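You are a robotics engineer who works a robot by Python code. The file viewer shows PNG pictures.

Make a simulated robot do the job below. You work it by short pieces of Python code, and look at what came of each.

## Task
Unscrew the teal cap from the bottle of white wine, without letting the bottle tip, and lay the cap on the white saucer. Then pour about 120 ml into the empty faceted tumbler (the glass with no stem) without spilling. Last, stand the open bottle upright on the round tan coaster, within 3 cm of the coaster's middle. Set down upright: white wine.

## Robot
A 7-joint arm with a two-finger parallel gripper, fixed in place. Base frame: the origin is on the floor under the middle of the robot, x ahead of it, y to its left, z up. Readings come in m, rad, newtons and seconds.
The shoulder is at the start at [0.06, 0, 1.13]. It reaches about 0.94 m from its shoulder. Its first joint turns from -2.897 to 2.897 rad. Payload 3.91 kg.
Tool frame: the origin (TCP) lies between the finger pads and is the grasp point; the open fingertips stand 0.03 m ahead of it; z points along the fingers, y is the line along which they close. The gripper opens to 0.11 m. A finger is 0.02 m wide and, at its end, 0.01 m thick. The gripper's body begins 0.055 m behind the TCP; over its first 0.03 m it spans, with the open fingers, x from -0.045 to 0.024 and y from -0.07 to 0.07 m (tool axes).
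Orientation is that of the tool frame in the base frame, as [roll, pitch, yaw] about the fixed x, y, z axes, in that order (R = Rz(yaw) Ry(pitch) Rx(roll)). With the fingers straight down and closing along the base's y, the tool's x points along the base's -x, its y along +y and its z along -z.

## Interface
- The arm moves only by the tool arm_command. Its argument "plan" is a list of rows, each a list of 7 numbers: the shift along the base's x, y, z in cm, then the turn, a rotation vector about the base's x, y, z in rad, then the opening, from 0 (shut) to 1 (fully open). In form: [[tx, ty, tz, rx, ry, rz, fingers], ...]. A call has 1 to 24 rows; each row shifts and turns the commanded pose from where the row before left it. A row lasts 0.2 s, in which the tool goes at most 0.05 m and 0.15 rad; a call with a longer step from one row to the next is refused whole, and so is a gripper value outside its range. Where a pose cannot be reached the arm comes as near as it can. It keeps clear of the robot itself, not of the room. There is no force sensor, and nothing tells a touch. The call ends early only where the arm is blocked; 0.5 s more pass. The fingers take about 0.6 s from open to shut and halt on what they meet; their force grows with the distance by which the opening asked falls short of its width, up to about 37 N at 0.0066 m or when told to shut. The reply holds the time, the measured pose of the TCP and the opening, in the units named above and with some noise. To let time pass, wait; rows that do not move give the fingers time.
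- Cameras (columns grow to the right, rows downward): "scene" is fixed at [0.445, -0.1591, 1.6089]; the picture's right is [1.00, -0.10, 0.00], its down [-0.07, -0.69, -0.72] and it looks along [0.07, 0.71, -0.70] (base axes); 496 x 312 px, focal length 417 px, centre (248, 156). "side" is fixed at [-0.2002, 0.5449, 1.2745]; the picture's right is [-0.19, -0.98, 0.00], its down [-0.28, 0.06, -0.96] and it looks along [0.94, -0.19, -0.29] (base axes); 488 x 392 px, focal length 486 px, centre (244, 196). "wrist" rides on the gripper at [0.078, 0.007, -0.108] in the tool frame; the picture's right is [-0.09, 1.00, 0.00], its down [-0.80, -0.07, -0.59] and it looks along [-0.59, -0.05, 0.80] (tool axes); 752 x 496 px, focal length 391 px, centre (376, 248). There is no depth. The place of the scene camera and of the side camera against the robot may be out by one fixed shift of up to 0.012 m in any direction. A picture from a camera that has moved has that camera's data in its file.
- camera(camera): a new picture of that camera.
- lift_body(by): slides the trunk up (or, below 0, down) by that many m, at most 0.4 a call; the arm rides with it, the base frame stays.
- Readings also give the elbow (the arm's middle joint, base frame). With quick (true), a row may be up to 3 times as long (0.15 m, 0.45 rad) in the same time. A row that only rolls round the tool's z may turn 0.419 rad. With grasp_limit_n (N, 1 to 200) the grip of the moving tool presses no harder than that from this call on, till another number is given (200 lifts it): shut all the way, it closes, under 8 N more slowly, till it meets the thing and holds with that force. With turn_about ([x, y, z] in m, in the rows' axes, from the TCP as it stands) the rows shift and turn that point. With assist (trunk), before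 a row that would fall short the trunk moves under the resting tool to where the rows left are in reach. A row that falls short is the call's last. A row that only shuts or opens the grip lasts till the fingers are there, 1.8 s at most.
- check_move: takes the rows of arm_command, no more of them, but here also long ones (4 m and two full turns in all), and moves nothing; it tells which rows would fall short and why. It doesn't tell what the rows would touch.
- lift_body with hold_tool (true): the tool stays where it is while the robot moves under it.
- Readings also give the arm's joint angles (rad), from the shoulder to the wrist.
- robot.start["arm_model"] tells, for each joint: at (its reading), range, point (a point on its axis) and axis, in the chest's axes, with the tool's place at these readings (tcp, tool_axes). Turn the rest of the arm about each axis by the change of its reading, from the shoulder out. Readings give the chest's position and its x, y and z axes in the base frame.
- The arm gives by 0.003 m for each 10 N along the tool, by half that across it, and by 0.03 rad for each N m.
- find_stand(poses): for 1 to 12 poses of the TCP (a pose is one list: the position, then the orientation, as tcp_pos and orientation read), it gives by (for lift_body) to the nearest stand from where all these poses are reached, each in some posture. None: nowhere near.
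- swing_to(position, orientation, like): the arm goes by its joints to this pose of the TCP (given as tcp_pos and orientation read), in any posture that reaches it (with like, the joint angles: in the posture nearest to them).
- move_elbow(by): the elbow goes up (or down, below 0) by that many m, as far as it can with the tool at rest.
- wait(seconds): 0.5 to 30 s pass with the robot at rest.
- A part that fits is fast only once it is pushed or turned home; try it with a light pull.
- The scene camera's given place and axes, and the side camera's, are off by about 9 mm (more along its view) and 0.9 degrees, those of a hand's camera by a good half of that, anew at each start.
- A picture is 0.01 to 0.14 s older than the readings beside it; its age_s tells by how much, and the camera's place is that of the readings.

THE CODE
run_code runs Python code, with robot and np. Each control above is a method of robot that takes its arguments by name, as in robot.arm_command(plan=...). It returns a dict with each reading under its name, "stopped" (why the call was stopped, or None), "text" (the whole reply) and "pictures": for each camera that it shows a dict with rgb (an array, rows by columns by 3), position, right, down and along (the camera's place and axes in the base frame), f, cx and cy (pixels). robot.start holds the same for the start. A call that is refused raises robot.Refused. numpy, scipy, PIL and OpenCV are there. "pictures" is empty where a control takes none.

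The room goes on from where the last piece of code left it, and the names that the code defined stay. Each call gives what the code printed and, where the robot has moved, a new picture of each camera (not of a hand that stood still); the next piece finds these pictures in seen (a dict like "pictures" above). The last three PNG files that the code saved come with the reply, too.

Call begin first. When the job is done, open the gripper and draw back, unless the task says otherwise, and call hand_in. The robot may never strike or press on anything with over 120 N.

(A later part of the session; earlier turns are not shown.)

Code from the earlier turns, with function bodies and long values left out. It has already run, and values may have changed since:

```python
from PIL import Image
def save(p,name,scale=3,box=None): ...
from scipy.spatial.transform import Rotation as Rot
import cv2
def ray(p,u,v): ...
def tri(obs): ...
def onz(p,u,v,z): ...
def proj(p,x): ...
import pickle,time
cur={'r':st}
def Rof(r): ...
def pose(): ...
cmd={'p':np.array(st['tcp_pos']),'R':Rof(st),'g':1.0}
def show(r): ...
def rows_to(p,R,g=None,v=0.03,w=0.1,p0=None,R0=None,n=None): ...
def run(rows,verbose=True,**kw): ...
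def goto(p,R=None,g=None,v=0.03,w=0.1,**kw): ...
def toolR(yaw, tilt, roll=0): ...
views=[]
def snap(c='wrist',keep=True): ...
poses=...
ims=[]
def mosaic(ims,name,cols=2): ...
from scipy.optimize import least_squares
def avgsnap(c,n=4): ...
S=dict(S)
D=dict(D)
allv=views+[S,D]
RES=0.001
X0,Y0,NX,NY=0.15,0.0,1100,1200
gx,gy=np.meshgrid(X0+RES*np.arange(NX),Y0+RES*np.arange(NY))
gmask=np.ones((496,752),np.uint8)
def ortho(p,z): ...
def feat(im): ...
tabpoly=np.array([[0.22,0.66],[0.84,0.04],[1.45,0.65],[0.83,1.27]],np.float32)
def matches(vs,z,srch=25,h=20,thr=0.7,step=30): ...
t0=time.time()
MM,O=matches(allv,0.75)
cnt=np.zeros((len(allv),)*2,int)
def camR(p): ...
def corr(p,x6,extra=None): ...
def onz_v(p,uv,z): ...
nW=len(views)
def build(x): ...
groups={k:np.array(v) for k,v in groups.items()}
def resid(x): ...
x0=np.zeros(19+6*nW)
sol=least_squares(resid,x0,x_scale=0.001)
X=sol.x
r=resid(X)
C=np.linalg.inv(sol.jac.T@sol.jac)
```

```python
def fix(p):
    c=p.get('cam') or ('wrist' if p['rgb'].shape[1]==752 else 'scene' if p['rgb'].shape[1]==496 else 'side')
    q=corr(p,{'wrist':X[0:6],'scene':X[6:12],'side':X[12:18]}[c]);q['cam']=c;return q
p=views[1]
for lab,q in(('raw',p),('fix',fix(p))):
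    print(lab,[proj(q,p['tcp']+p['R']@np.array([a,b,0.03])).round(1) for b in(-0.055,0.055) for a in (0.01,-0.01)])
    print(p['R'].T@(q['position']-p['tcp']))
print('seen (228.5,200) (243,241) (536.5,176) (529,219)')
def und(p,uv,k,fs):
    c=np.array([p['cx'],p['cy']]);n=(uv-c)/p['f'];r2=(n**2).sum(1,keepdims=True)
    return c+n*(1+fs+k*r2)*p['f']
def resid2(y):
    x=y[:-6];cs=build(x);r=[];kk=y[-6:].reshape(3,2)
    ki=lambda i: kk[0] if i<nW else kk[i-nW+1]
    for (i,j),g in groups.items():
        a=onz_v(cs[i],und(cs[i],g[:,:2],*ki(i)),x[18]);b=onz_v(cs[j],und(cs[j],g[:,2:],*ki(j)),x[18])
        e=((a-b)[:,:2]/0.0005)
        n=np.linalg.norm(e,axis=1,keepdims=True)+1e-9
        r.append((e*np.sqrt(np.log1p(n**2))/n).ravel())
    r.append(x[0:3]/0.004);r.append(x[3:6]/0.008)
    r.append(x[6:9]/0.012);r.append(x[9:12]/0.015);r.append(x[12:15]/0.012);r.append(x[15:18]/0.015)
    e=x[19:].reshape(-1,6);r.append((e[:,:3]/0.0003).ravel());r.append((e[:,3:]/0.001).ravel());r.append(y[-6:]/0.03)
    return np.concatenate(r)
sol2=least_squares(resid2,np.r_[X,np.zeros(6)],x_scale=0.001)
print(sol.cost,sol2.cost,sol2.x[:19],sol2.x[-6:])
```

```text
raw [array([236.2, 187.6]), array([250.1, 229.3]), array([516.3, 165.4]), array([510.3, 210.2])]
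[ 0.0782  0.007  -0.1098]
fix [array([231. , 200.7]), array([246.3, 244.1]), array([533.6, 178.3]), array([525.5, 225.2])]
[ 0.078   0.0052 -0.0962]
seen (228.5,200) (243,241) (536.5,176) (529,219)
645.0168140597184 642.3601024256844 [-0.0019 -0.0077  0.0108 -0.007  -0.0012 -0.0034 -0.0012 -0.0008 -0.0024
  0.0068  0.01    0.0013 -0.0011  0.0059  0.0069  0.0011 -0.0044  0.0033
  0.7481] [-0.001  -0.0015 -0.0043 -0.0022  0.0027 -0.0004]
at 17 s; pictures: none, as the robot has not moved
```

```python
CS=build(X);ZT=0.748
def hsv(p): return cv2.cvtColor(np.asarray(p['rgb']).astype(np.uint8),cv2.COLOR_RGB2HSV)
def capmask(p,c0):
    rgb=np.asarray(p['rgb']).astype(np.float32);rgb=cv2.resize(rgb,None,fx=4,fy=4,interpolation=cv2.INTER_CUBIC)
    m=((rgb[...,1]>1.25*rgb[...,0]+3)&(rgb[...,1]>0.85*rgb[...,2])).astype(np.uint8)
    u=proj(p,c0)*4;n,l,s,c=cv2.connectedComponentsWithStats(m)
    k=min((i for i in range(1,n) if s[i,4]>300),key=lambda i:np.linalg.norm(c[i]-u))
    ct=max(cv2.findContours((l==k).astype(np.uint8),cv2.RETR_EXTERNAL,cv2.CHAIN_APPROX_NONE)[0],key=len)
    return (cv2.convexHull(ct)[:,0]+0.5)/4
th=np.linspace(0,2*np.pi,72,endpoint=False)
def circ(x,y,z,r): return np.stack([x+r*np.cos(th),y+r*np.sin(th),np.full_like(th,z)],1)
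dirs=np.stack([np.cos(th[::3]),np.sin(th[::3])],1)
ids=[1,3,4,9,10]
H={i:capmask(CS[i],[0.614,0.433,1.035]) for i in ids}
def rc(a):
    r=[]
    for i in ids:
        uv=proj(CS[i],np.vstack([circ(a[0],a[1],a[2],a[4]),circ(a[0],a[1],a[3],a[4])]))
        r.append((uv@dirs.T).max(0)-(H[i]@dirs.T).max(0))
    return np.concatenate(r)
s=least_squares(rc,[0.614,0.433,1.05,1.02,0.015],x_scale=0.001);CAP=s.x;print('cap',CAP,np.abs(s.fun).reshape(len(ids),-1).mean(1))
def overlay(p,curves,center,half,scale,rot=False,col=(0,255,0)):
    u=proj(p,center);x0,y0=int(u[0]-half[0]),int(u[1]-half[1])
    im=np.array(Image.fromarray(np.asarray(p['rgb']).astype(np.uint8)).crop((x0,y0,x0+2*half[0],y0+2*half[1])).resize((int(2*half[0]*scale),int(2*half[1]*scale)),Image.BICUBIC))
    for c in curves:
        for q in (proj(p,c)-[x0,y0])*scale:
            cv2.circle(im,(int(q[0]),int(q[1])),1,col,-1)
    return im[::-1,::-1].copy() if rot else im
mosaic([overlay(CS[i],[circ(CAP[0],CAP[1],CAP[2],CAP[4]),circ(CAP[0],CAP[1],CAP[3],CAP[4])],[CAP[0],CAP[1],1.03],(40,40),6,col=(255,0,0)) for i in ids],'m.png',3)
# orthophoto
om=ortho(CS[2],ZT)[0][150:750,250:850];om2=ortho(CS[3],ZT)[0][150:750,250:850]
mosaic([om,om2],'o.png')
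```

```text
cap [0.6225 0.4388 1.0465 1.0199 0.0145] [0.4418 0.4511 0.889  0.6203 1.0285]
at 17 s; pictures: m.png, o.png
```

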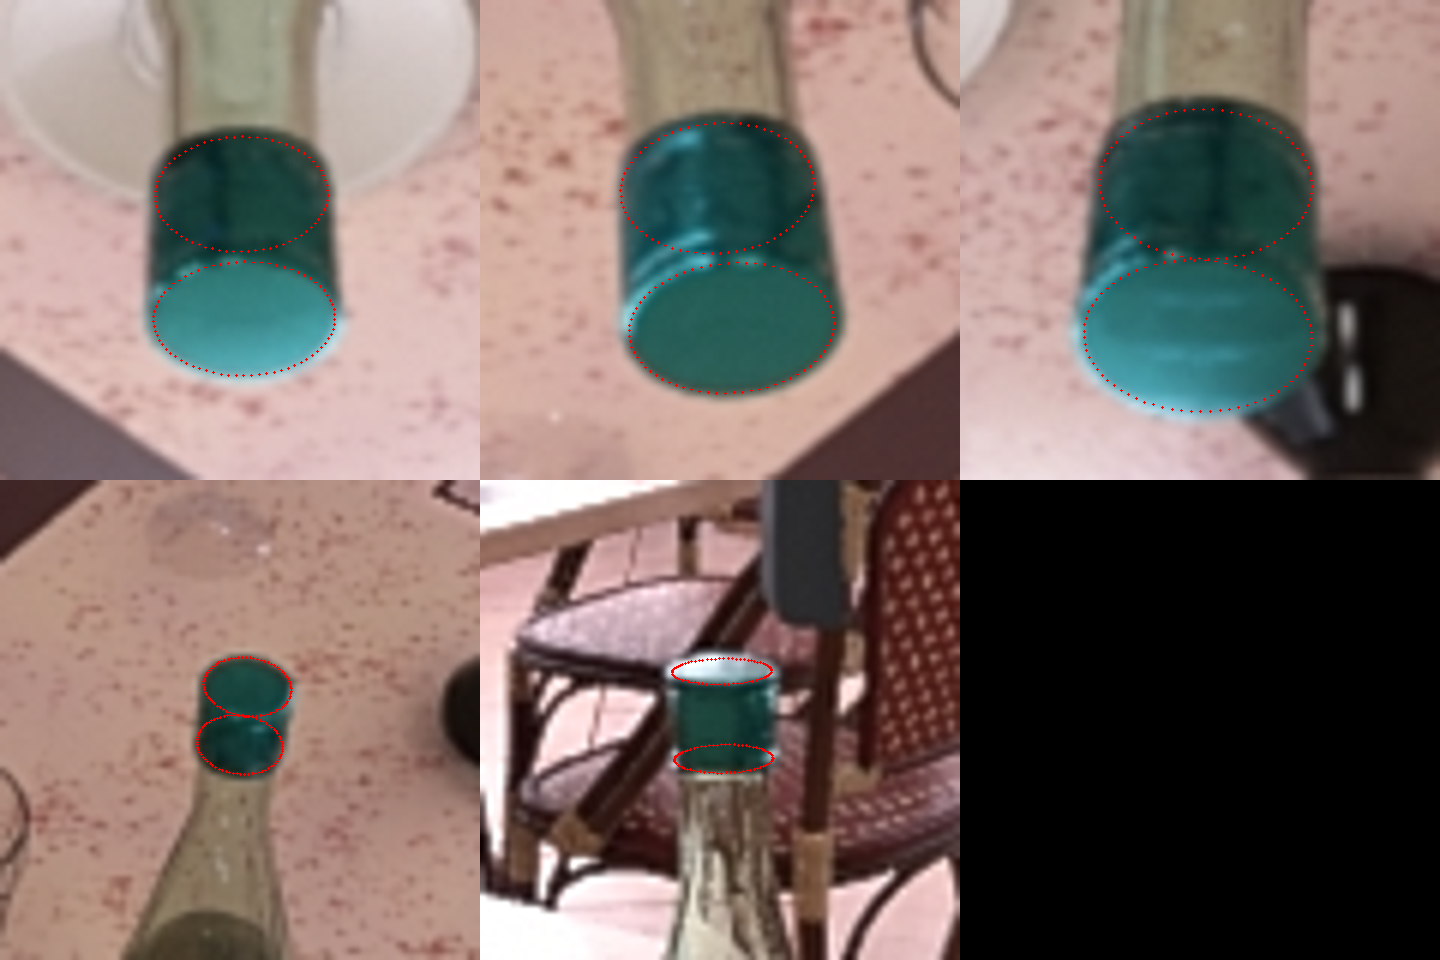

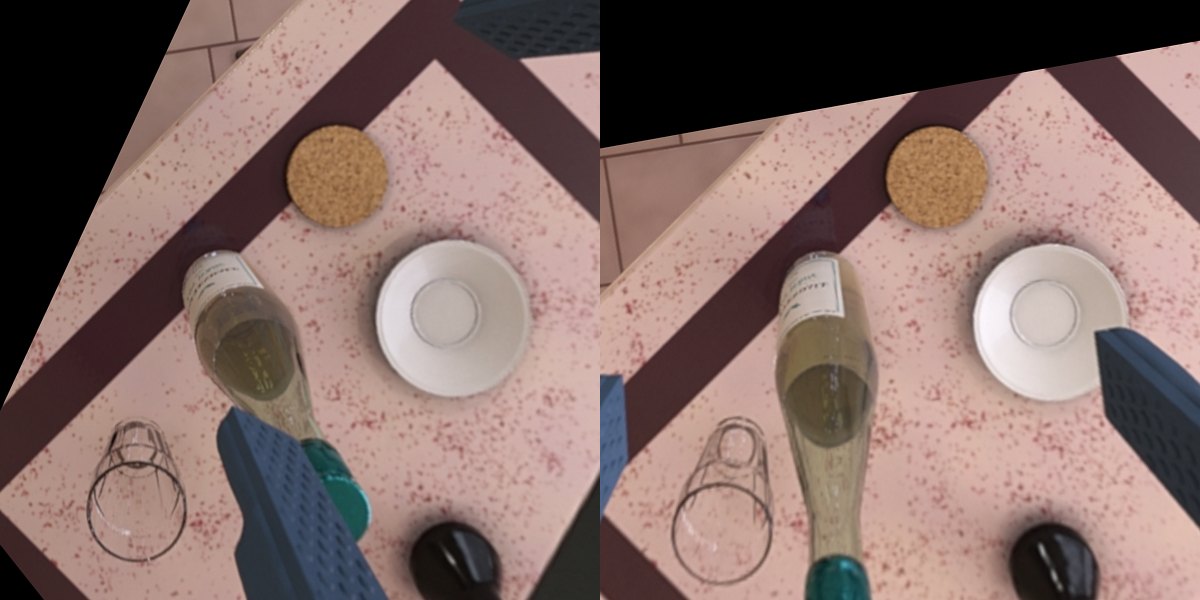

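```python
from scipy.optimize import minimize
from scipy.ndimage import map_coordinates,gaussian_filter
def ridge(p):
    g=np.log(np.asarray(p['rgb'])[...,0].astype(float)+10);return gaussian_filter(g,0.6)-gaussian_filter(g,2.5)
RG=[ridge(p) for p in CS]
th2=np.linspace(0,2*np.pi,180,endpoint=False)
def circ2(x,y,z,r): return np.stack([x+r*np.cos(th2),y+r*np.sin(th2),np.full_like(th2,z)],1)
def score(a,ids,RG=RG,CS=CS):
    s=0
    for i in ids:
        uv=proj(CS[i],circ2(*a))-0.5;s+=map_coordinates(RG[i],[uv[:,1],uv[:,0]],order=1).mean()
    return s/len(ids)
def fitc(a0,ids,sp=0.004,n=40,**kw):
    best=None;rng=np.random.default_rng(0)
    for k in range(n):
        a=np.array(a0)+rng.normal(size=4)*sp*np.array([1,1,1,0.5])
        s=minimize(lambda a:score(a,ids,**kw),a,method='Nelder-Mead',options=dict(initial_simplex=np.vstack([a,a+np.eye(4)*0.002]),xatol=1e-4,fatol=1e-4))
        if best is None or s.fun<best.fun:best=s
    return best.x,best.fun
gi=[1,2,3,4,5,6,7,8]
RIM,f=fitc([0.535,0.595,0.84,0.041],gi);print(RIM,f)
FL,f=fitc([RIM[0],RIM[1],0.757,0.017],gi,sp=0.003);print(FL,f)
zs=np.arange(0.744,0.85,0.0005);rs=np.arange(0.01,0.05,0.0005)
A=np.array([[score([RIM[0],RIM[1],z,r],gi) for r in rs] for z in zs])
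im=np.clip(200+A*1200,0,255).astype(np.uint8)[::-1];Image.fromarray(im).resize((im.shape[1]*5,im.shape[0]*5),0).save('o.png');print(zs[-1],len(zs))
mosaic([overlay(CS[i],cv,[RIM[0],RIM[1],0.80],(70,80),5,rot=True) for cv in ([],[circ(*RIM),circ(*FL)]) for i in (7,8)],'m.png',2)
```

```text
[0.5363 0.5942 0.8373 0.0407] -0.2657663346236605
[0.5369 0.5939 0.7514 0.0195] -0.14012578209306936
0.8494999999999884 212
at 17 s; pictures: o.png, m.png
```

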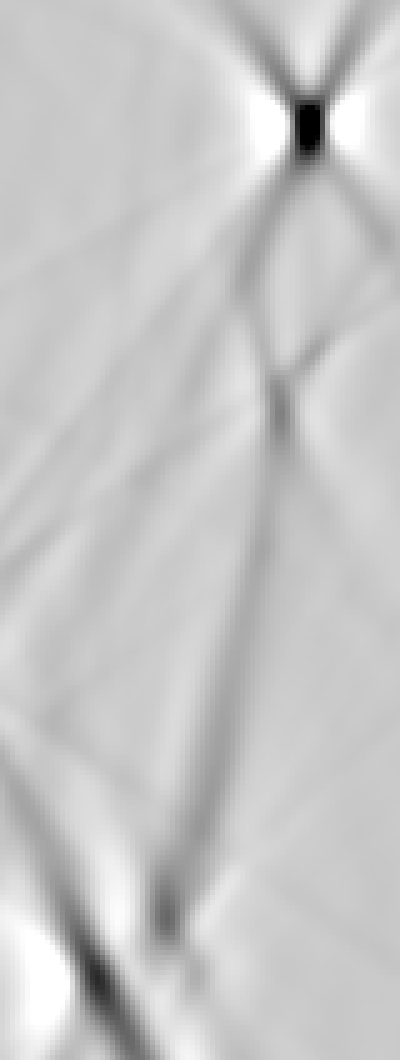

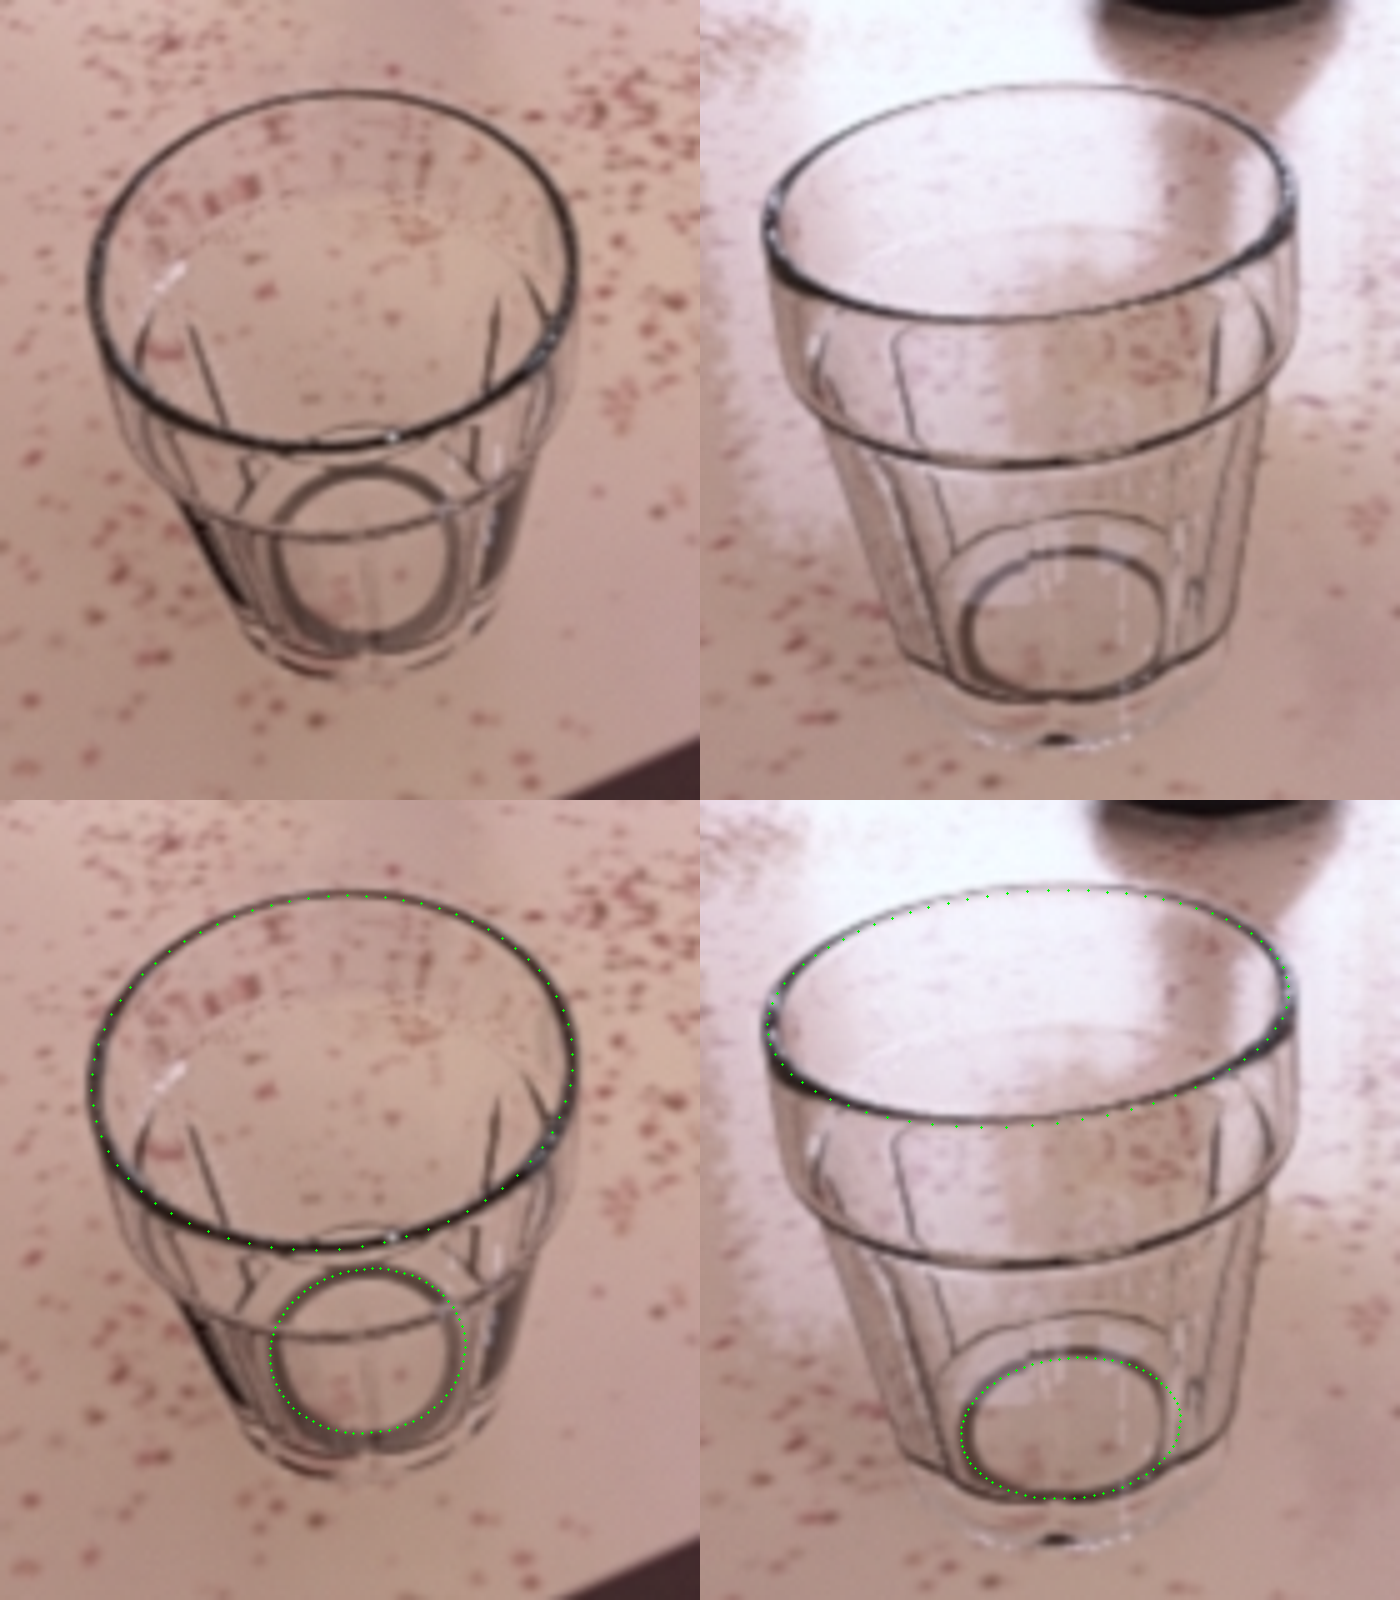

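```python
def rectify(p,c,z0,z1,hw,res=0.0003,grid=True):
    d=np.array([c[0],c[1],0])-p['position'];d[2]=0;d/=np.linalg.norm(d);s=np.array([d[1],-d[0],0])
    a=np.arange(-hw,hw,res);z=np.arange(z1,z0,-res)
    Pp=np.array([c[0],c[1],0])+a[None,:,None]*s+z[:,None,None]*np.array([0,0,1.])
    uv=(proj(p,Pp)-0.5).astype(np.float32)
    im=cv2.remap(np.asarray(p['rgb']).astype(np.uint8),uv[...,0],uv[...,1],cv2.INTER_CUBIC)
    if grid:
        for zz in np.arange(np.ceil(z0*100)/100,z1,0.01):
            y=int((z1-zz)/res);cv2.line(im,(0,y),(12,y),(0,0,255),1);cv2.putText(im,'%d'%round(zz*1000),(14,y+4),0,0.35,(0,0,255),1)
            for aa in np.arange(-0.04,0.041,0.01): cv2.circle(im,(int((aa+hw)/res),y),1,(0,0,255),-1)
    return im
mosaic([rectify(CS[i],CAP,0.73,1.06,0.06) for i in (10,9,1,4)],'m.png',4)
```

```text
at 17 s; pictures: m.png
```

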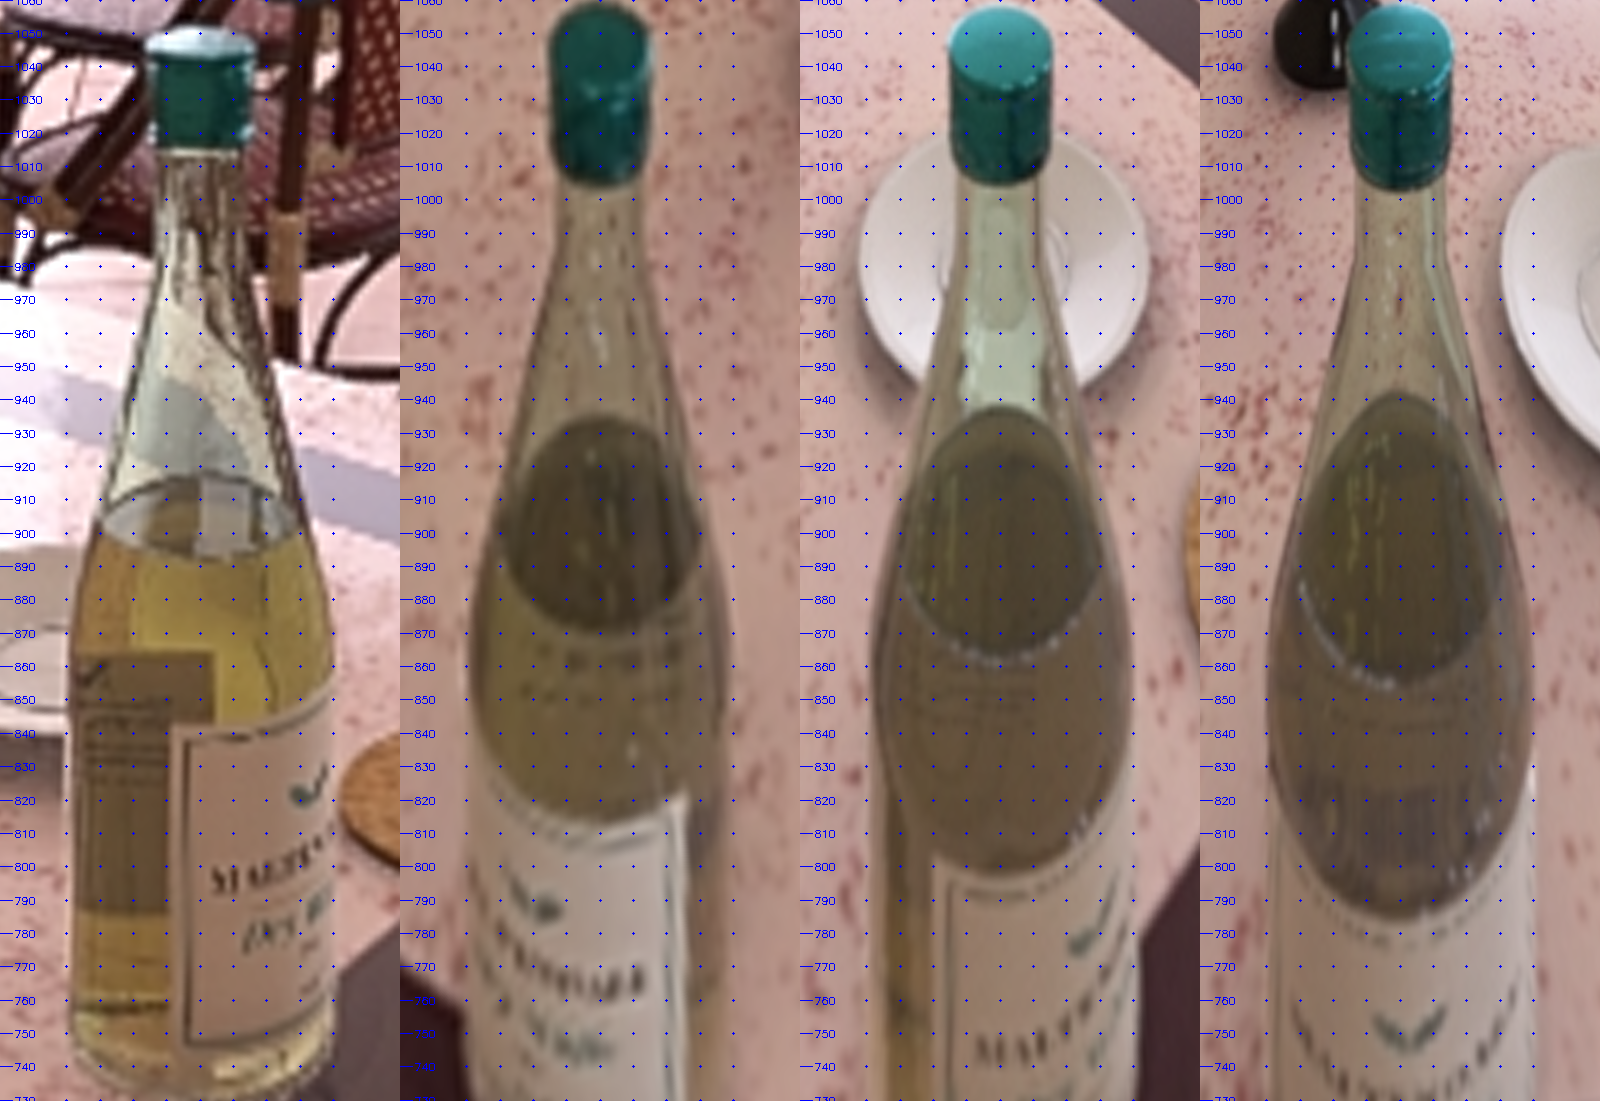

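```python
B=CAP[:2].copy()
goto([0.40,0.48,1.13],toolR(20,5),v=0.04)
rows=rows_to([B[0],B[1],1.11],toolR(0,0),v=0.03)
print(robot.check_move(plan=rows)['text'])
print(robot.find_stand(poses=[[B[0],B[1],z]+list(toolR(0,0).as_euler('xyz')) for z in(1.03,1.11)])['text'])
```

```text
t 18.9 pos [0.3992, 0.4803, 1.1298] ori [3.142, 0.09, -2.793] w 0.1099 q [-0.846, 0.569, 0.194, 1.393, -0.176, 1.122, 0.73] elb [0.2105, 0.1801, 1.4323] stop None
every row is in reach
by: None
at 19 s; pictures: scene, wrist, side
```

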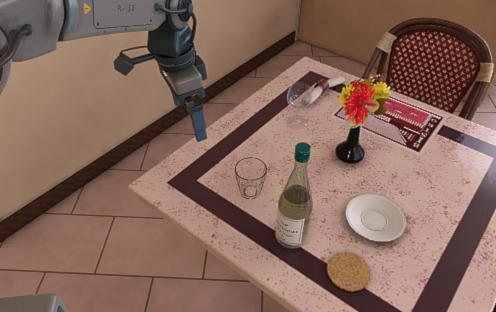

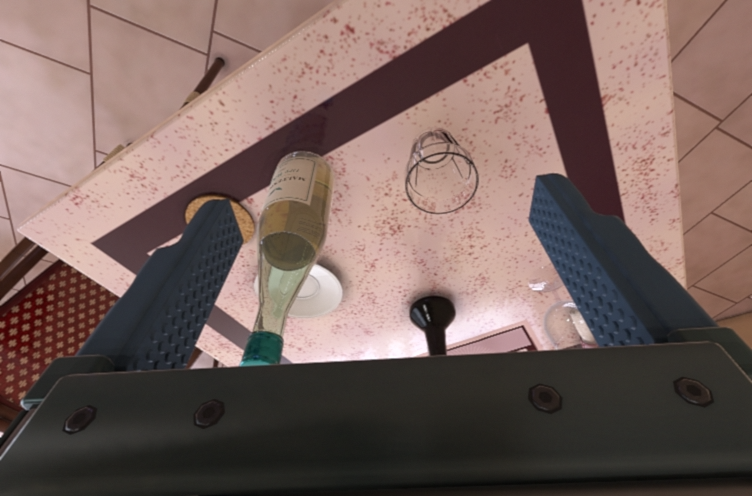

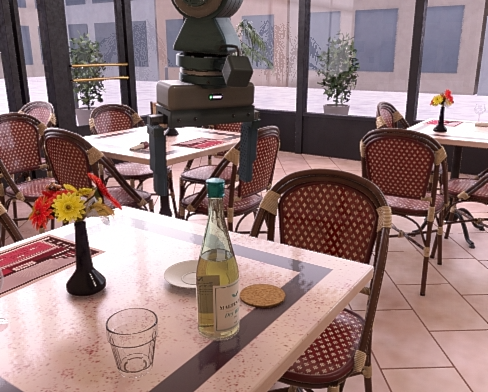

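```python
goto([B[0],B[1],1.11],toolR(0,0),v=0.03)
r=robot.wait(seconds=0.5);cur['r']=r;print(r['text'])
p=fix(snap());
im=overlay(p,[circ(B[0],B[1],1.0475,0.0155),circ(B[0],B[1],1.018,0.0155)],[B[0],B[1],1.03],(80,80),5,col=(255,0,0));Image.fromarray(im).save('m.png')
```

```text
t 21.0 pos [0.6181, 0.4385, 1.1112] ori [3.139, 0.005, -3.136] w 0.1099 q [-0.653, 1.21, 0.126, 0.209, -0.119, 1.717, 0.674] elb [0.3523, 0.2275, 1.2215] stop None
clock: 21.5
tcp_pos: [0.6176, 0.4385, 1.1107]
orientation: [3.14, 0.005, -3.136]
width: 0.1099
joint angles: [-0.653, 1.208, 0.126, 0.215, -0.12, 1.716, 0.674]
elbow: [0.3499, 0.2275, 1.2249]
trunk travel left (down, up): [-0.571, 0.039]
chest position: [-0.0003, -0.0002, 1.1256]
chest axes: [[1.0, 0.0, 0.0], [0.0, 1.0, -0.0002], [0.0, 0.0002, 1.0]]
at 22 s; pictures: scene, wrist, side, m.png
```

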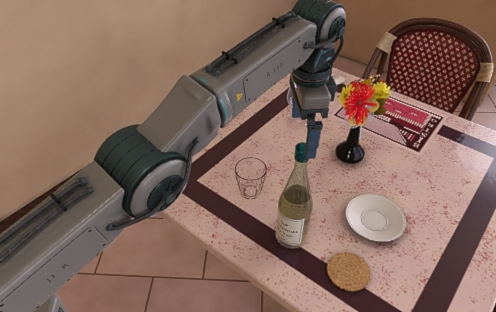

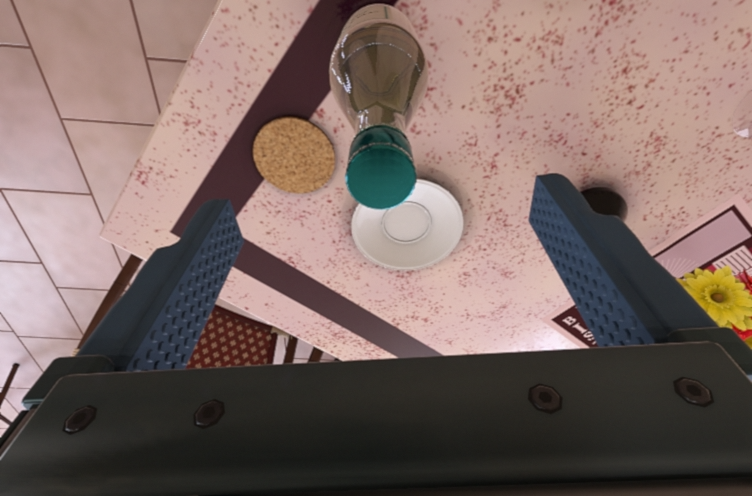

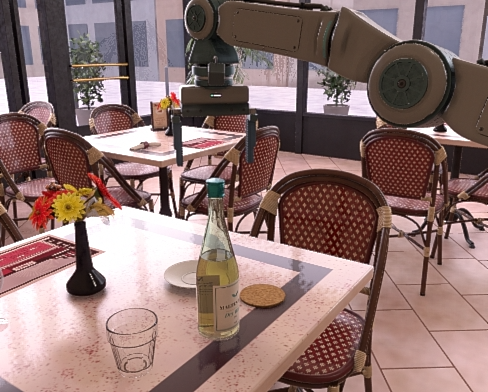

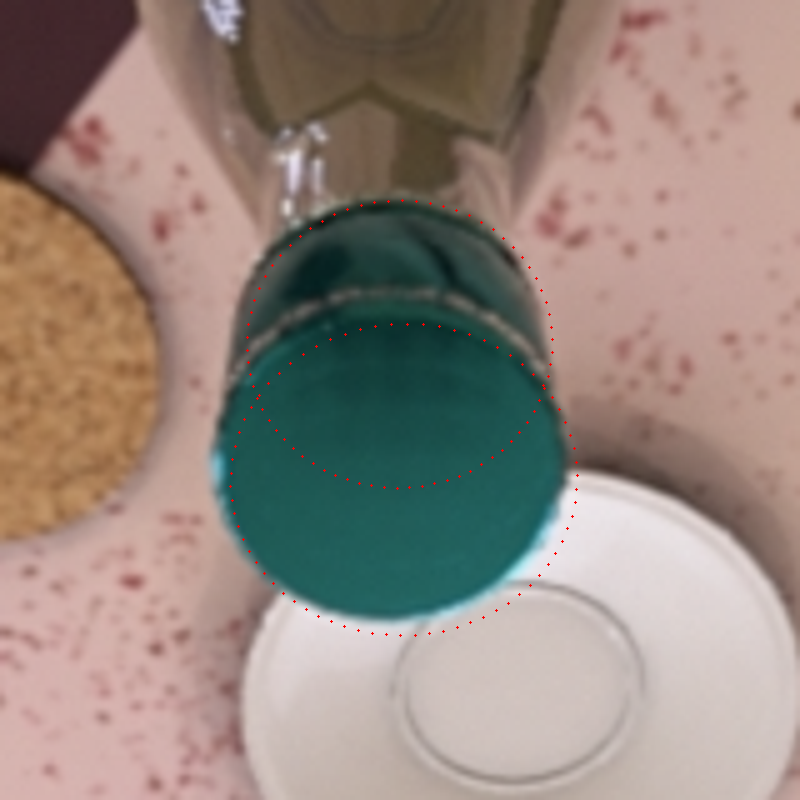

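```python
r=robot.lift_body(by=0.035,hold_tool=True);cur['r']=r;print(r['text'])
cmd['p'],cmd['R']=pose()
def servo(p,R,g=None,n=2,v=0.02,w=0.1,**kw):
    # move, then remove what is left between the reading and the aim (free air only)
    goto(p,R,g,v=v,w=w,verbose=False,**kw)
    for i in range(n):
        r=robot.wait(seconds=0.5);cur['r']=r;pm,Rm=pose()
        e=np.asarray(p)-pm;er=(R*Rm.inv()).as_rotvec()
        if np.linalg.norm(e)<0.001 and np.linalg.norm(er)<0.004: break
        if np.linalg.norm(e)>0.02 or np.linalg.norm(er)>0.08: print('big error',e,er);break
        run([list(map(float,np.r_[e*100,er,cmd['g']]))],verbose=False)
    cmd['p']=np.array(p,float);cmd['R']=R
    show(cur['r'])
B=np.array([0.622,0.4376])
servo([B[0],B[1],1.065],toolR(0,0))
pa=fix(snap())
print(robot.check_move(plan=rows_to([B[0],B[1],1.065],toolR(-80,0),w=0.13))['text'])
```

```text
clock: 23.4
tcp_pos: [0.6195, 0.439, 1.1091]
orientation: [-3.141, 0.003, -3.136]
width: 0.1099
joint angles: [-0.634, 1.122, 0.136, 0.485, -0.126, 1.534, 0.691]
elbow: [0.347, 0.2193, 1.2908]
trunk travel left (down, up): [-0.606, 0.004]
chest position: [-0.0005, 0.0002, 1.1582]
chest axes: [[1.0, 0.0, 0.0], [0.0, 1.0, -0.0001], [0.0, 0.0001, 1.0]]
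t 26.8 pos [0.62, 0.4375, 1.0645] ori [-3.14, -0.003, 3.141] w 0.1099 q [-0.623, 1.138, 0.134, 0.579, -0.12, 1.433, 0.7] elb [0.3487, 0.2142, 1.2838] stop None
every row is in reach
at 27 s; pictures: scene, wrist, side
```

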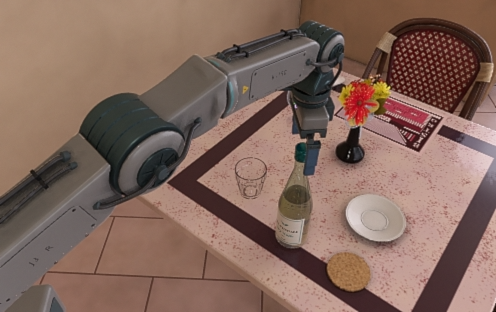

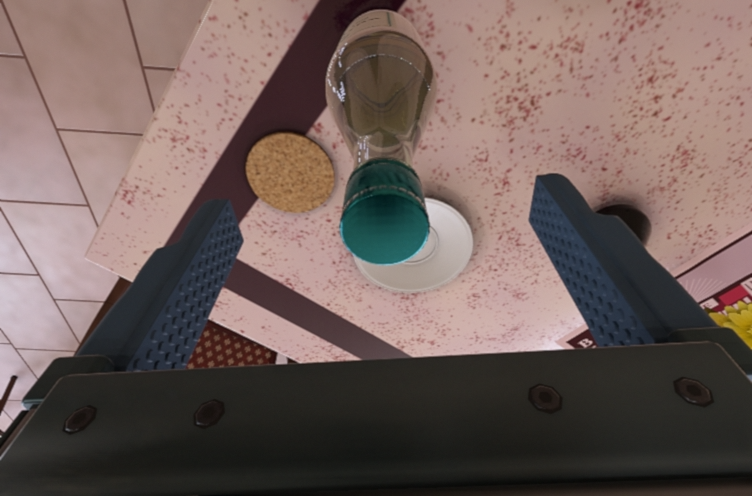

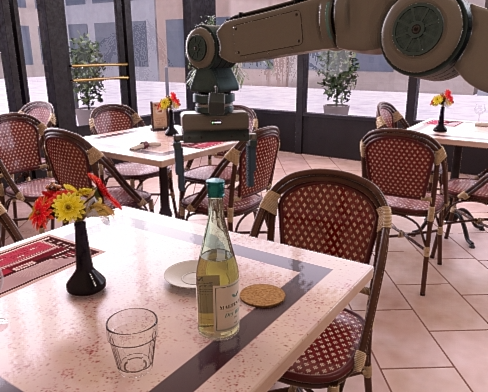

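```python
def avgpose(n=4):
    ps=[];Rs=[]
    for i in range(n):
        r=robot.wait(seconds=0.5);cur['r']=r;ps.append(r['tcp_pos']);Rs.append(Rof(r).as_quat())
    return np.mean(ps,0),Rot.from_quat(Rs).mean(),np.std(ps,0)
cv=[]
for yaw in (0,90,-90):
    if yaw: goto([B[0],B[1],1.065],toolR(0,0),w=0.14,verbose=False) if yaw<0 else None; goto([B[0],B[1],1.065],toolR(yaw,0),w=0.14)
    pm,Rm,sd=avgpose();print(yaw,pm,(Rm*toolR(yaw,0).inv()).as_rotvec(),sd)
    p=fix(snap());cv.append(p);print(p['tcp'])
Hs=[capmask(p,[B[0],B[1],1.035]) for p in cv]
def fitcap(ps,Hs,a0):
    def rc(a):
        r=[]
        for p,h in zip(ps,Hs):
            uv=proj(p,np.vstack([circ(a[0],a[1],a[2],a[4]),circ(a[0],a[1],a[3],a[4])]))
            r.append((uv@dirs.T).max(0)-(h@dirs.T).max(0))
        return np.concatenate(r)
    s=least_squares(rc,a0,x_scale=0.001,loss='soft_l1');return s.x,np.abs(s.fun).mean()
c,e=fitcap(cv,Hs,CAP);print(c,e)
for p,h in zip(cv,Hs): print(fitcap([p],[h],c))
mosaic([overlay(p,[circ(c[0],c[1],c[2],c[4]),circ(c[0],c[1],c[3],c[4])],[B[0],B[1],1.035],(65,75),4,col=(255,0,0)) for p in cv],'m.png',3)
```

```text
0 [0.6202 0.4374 1.0648] [ 0.0006  0.003  -0.0006] [0. 0. 0.]
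[0.6202 0.4374 1.0648]
t 31.7 pos [0.6211, 0.4369, 1.0658] ori [3.14, 0.002, -1.569] w 0.1099 q [-0.571, 1.15, 0.333, 0.576, -0.302, 1.443, -0.822] elb [0.357, 0.2068, 1.2812] stop None
90 [0.6211 0.4367 1.0659] [ 0.002   0.0016 -0.0025] [0. 0. 0.]
[0.6211 0.4367 1.0659]
t 39.5 pos [0.6212, 0.436, 1.0661] ori [3.14, -0.006, 1.567] w 0.1099 q [-0.695, 1.131, -0.119, 0.593, 0.112, 1.419, 2.199] elb [0.339, 0.2287, 1.2854] stop None
-90 [0.6214 0.4358 1.0662] [ 0.006  -0.0016 -0.0018] [0. 0. 0.]
[0.6214 0.4358 1.0662]
[0.6223 0.4375 1.0469 1.0203 0.0152] 2.1321345689333797
(array([0.6212, 0.4379, 1.05  , 1.0244, 0.015 ]), np.float64(0.564299585081287))
(array([0.6224, 0.4363, 1.0477, 1.0221, 0.0151]), np.float64(0.561532749491947))
(array([0.6206, 0.4423, 1.0528, 1.0278, 0.0145]), np.float64(0.4320425531955987))
at 42 s; pictures: scene, wrist, side, m.png
```

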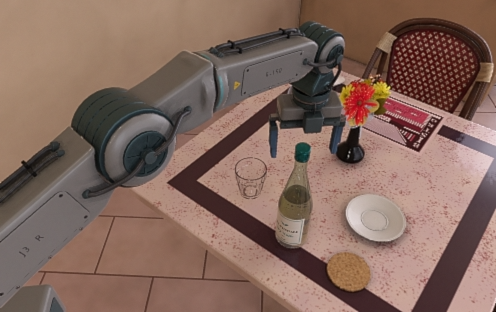

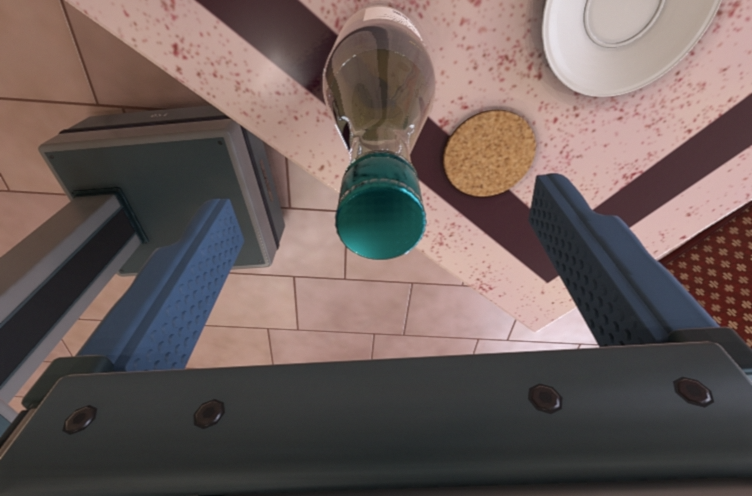

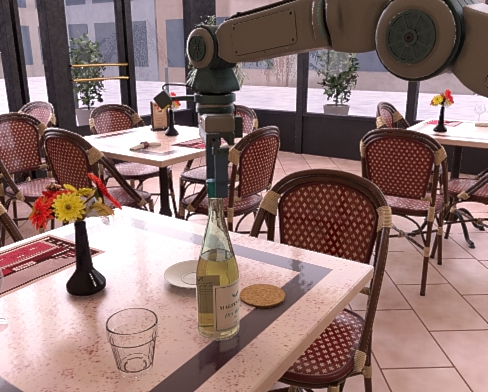

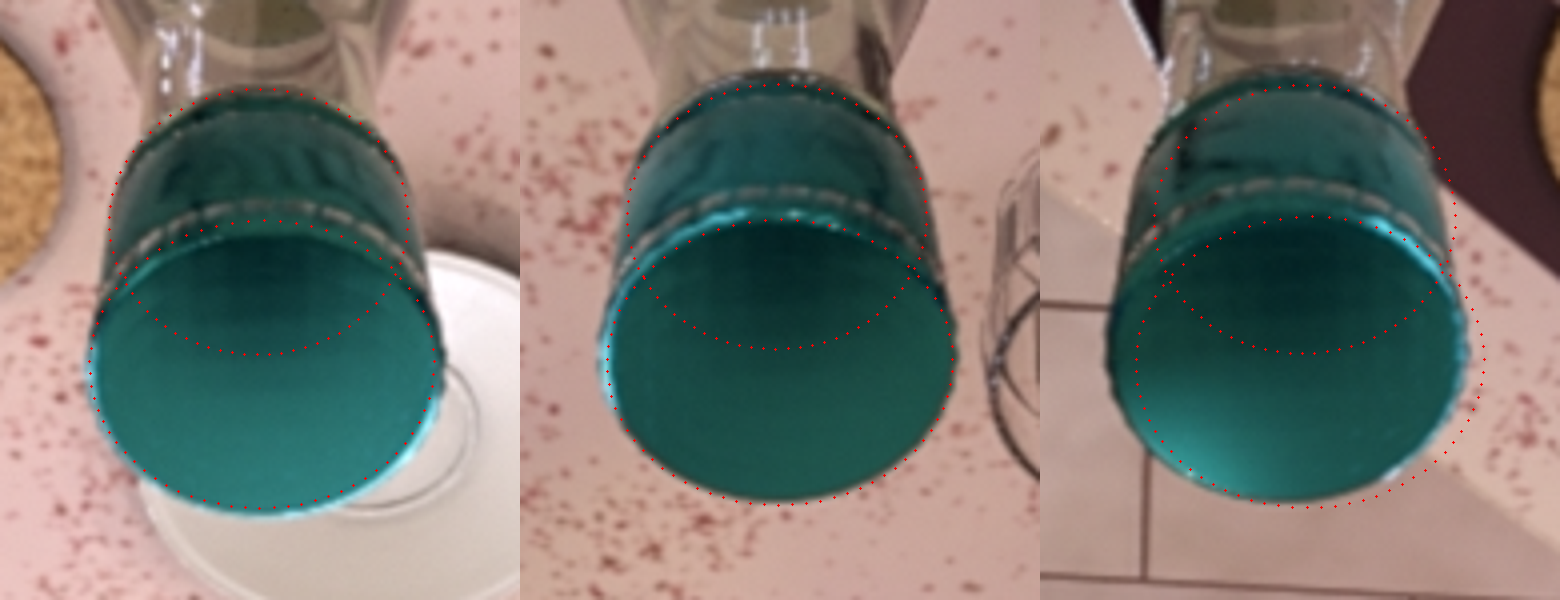

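```python
B=np.array([0.6217,0.4380])
cmd['p'],cmd['R']=pose()
servo([B[0],B[1],1.050],toolR(-90,0),g=0.45,n=1)
w0=fix(snap());s0=fix(snap('side',False));c0=fix(snap('scene',False))
run([[0,0,0,0,0,0,0.0]],grasp_limit_n=8)
w1=fix(snap(keep=False))
run([[0,0,0,0,0,0,0.0]]*2,grasp_limit_n=200)
w2=fix(snap(keep=False));s2=fix(snap('side',False));c2=fix(snap('scene',False))
mosaic([p['rgb'][0:360,200:570] for p in (w0,w1,w2)],'m.png',3)
def botview(ps,name):
    mosaic([overlay(p,[],[B[0],B[1],0.91],(45,110),4) for p in ps],name,len(ps))
botview([s0,s2,c0,c2],'o.png')
```

```text
t 43.1 pos [0.6219, 0.4393, 1.0492] ori [3.14, -0.004, 1.57] w 0.0501 q [-0.698, 1.143, -0.119, 0.614, 0.112, 1.384, 2.197] elb [0.3385, 0.2234, 1.2814] stop None
t 44.9 pos [0.622, 0.4393, 1.0494] ori [3.14, -0.004, 1.57] w 0.0325 q [-0.696, 1.145, -0.119, 0.611, 0.112, 1.388, 2.197] elb [0.3385, 0.2234, 1.2814] stop None
t 45.4 pos [0.622, 0.4392, 1.0494] ori [3.14, -0.005, 1.57] w 0.0319 q [-0.696, 1.143, -0.119, 0.613, 0.112, 1.386, 2.197] elb [0.3385, 0.2234, 1.2814] stop None
at 45 s; pictures: scene, wrist, side, m.png, o.png
```

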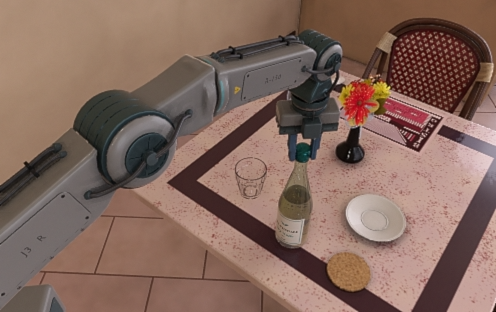

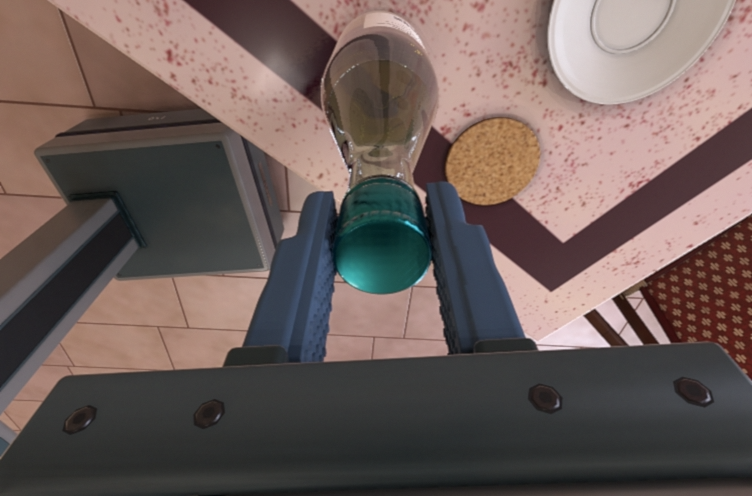

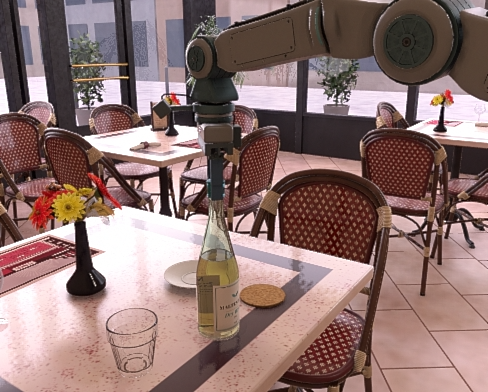

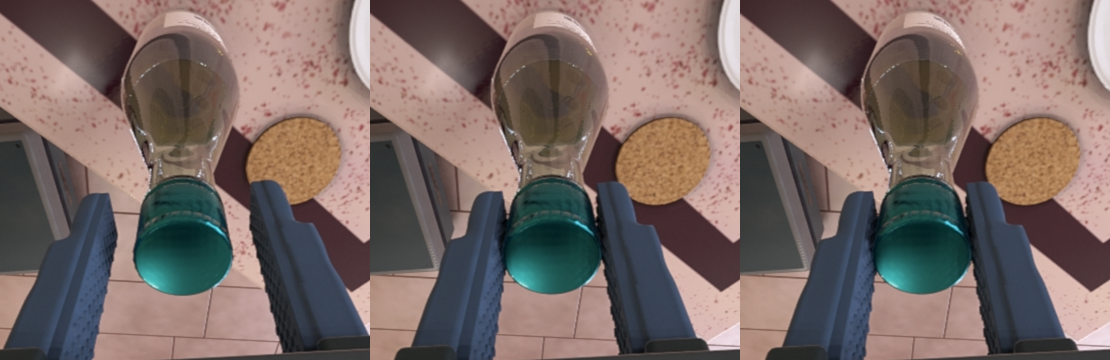

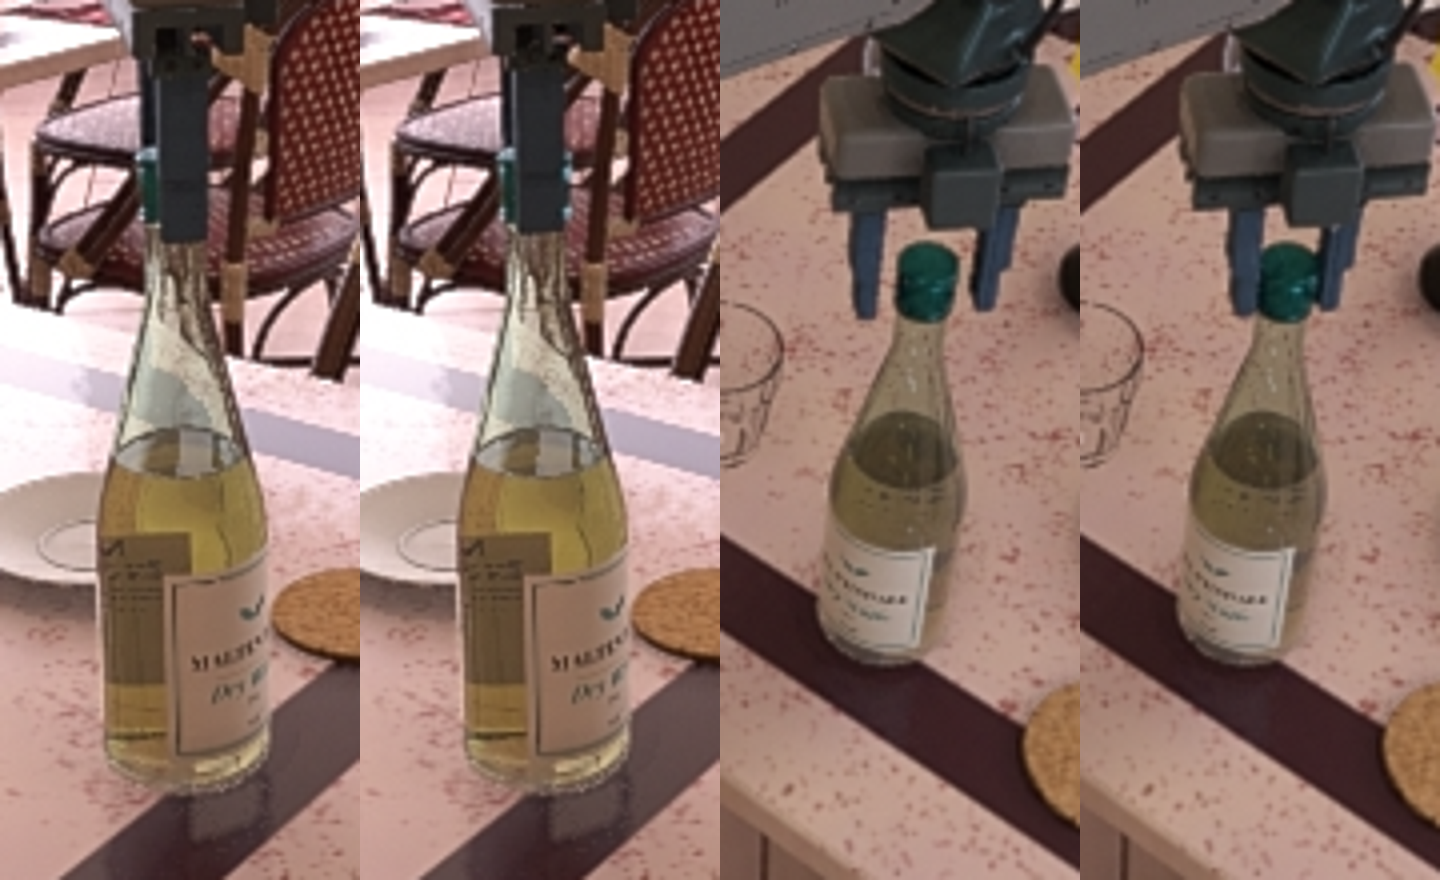

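```python
def unwrap(p,c=None,r=0.0395,z0=0.75,z1=0.87):
    c=B if c is None else c
    d=p['position'][:2]-c;a0=np.arctan2(d[1],d[0])
    a=a0+np.radians(np.arange(-75,75,0.25));z=np.arange(z1,z0,-0.0004)
    Pp=np.stack(np.broadcast_arrays(c[0]+r*np.cos(a)[None],c[1]+r*np.sin(a)[None],z[:,None]),-1)
    uv=(proj(p,Pp)-0.5).astype(np.float32)
    return cv2.remap(np.asarray(p['rgb']).astype(np.uint8),uv[...,0],uv[...,1],cv2.INTER_CUBIC)
r=run([[0,0,-0.2,0,0,0,0]]*4);print(r['text'])
w3=fix(snap(keep=False))
r=run([[0,0,0,0,0,0.07,0]]*5);print(r['text'])
w4=fix(snap(keep=False));s4=fix(snap('side',False));c4=fix(snap('scene',False))
mosaic([p['rgb'][0:360,200:570] for p in (w2,w3,w4)],'m.png',3)
mosaic([unwrap(p) for p in (s2,c2,s4,c4)],'o.png',2)
```

```text
t 46.4 pos [0.622, 0.4395, 1.0494] ori [3.138, -0.005, 1.57] w 0.0319 q [-0.696, 1.152, -0.119, 0.597, 0.112, 1.393, 2.199] elb [0.3381, 0.2305, 1.278] stop None
clock: 46.4
tcp_pos: [0.622, 0.4395, 1.0494]
orientation: [3.138, -0.005, 1.57]
width: 0.0319
joint angles: [-0.696, 1.152, -0.119, 0.597, 0.112, 1.393, 2.199]
elbow: [0.3381, 0.2305, 1.278]
joints allow a turn about the tool's z of: [0.873, -5.411]
trunk travel left (down, up): [-0.606, 0.004]
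chest position: [-0.0017, 0.0006, 1.1586]
chest axes: [[1.0, -0.0001, 0.0009], [0.0001, 1.0, 0.0004], [-0.0009, -0.0004, 1.0]]
t 47.8 pos [0.62, 0.4371, 1.0499] ori [-3.141, -0.003, 1.915] w 0.0319 q [-0.682, 1.148, -0.07, 0.604, 0.066, 1.389, 1.868] elb [0.3418, 0.2244, 1.2802] stop None
clock: 47.8
tcp_pos: [0.62, 0.4371, 1.0499]
orientation: [-3.141, -0.003, 1.915]
width: 0.0319
joint angles: [-0.682, 1.148, -0.07, 0.604, 0.066, 1.389, 1.868]
elbow: [0.3418, 0.2244, 1.2802]
joints allow a turn about the tool's z of: [1.222, -5.061]
trunk travel left (down, up): [-0.606, 0.004]
chest position: [-0.0019, 0.0003, 1.1584]
chest axes: [[1.0, -0.0001, 0.0011], [0.0001, 1.0, 0.0007], [-0.0011, -0.0007, 1.0]]
at 48 s; pictures: scene, wrist, side, m.png, o.png
```

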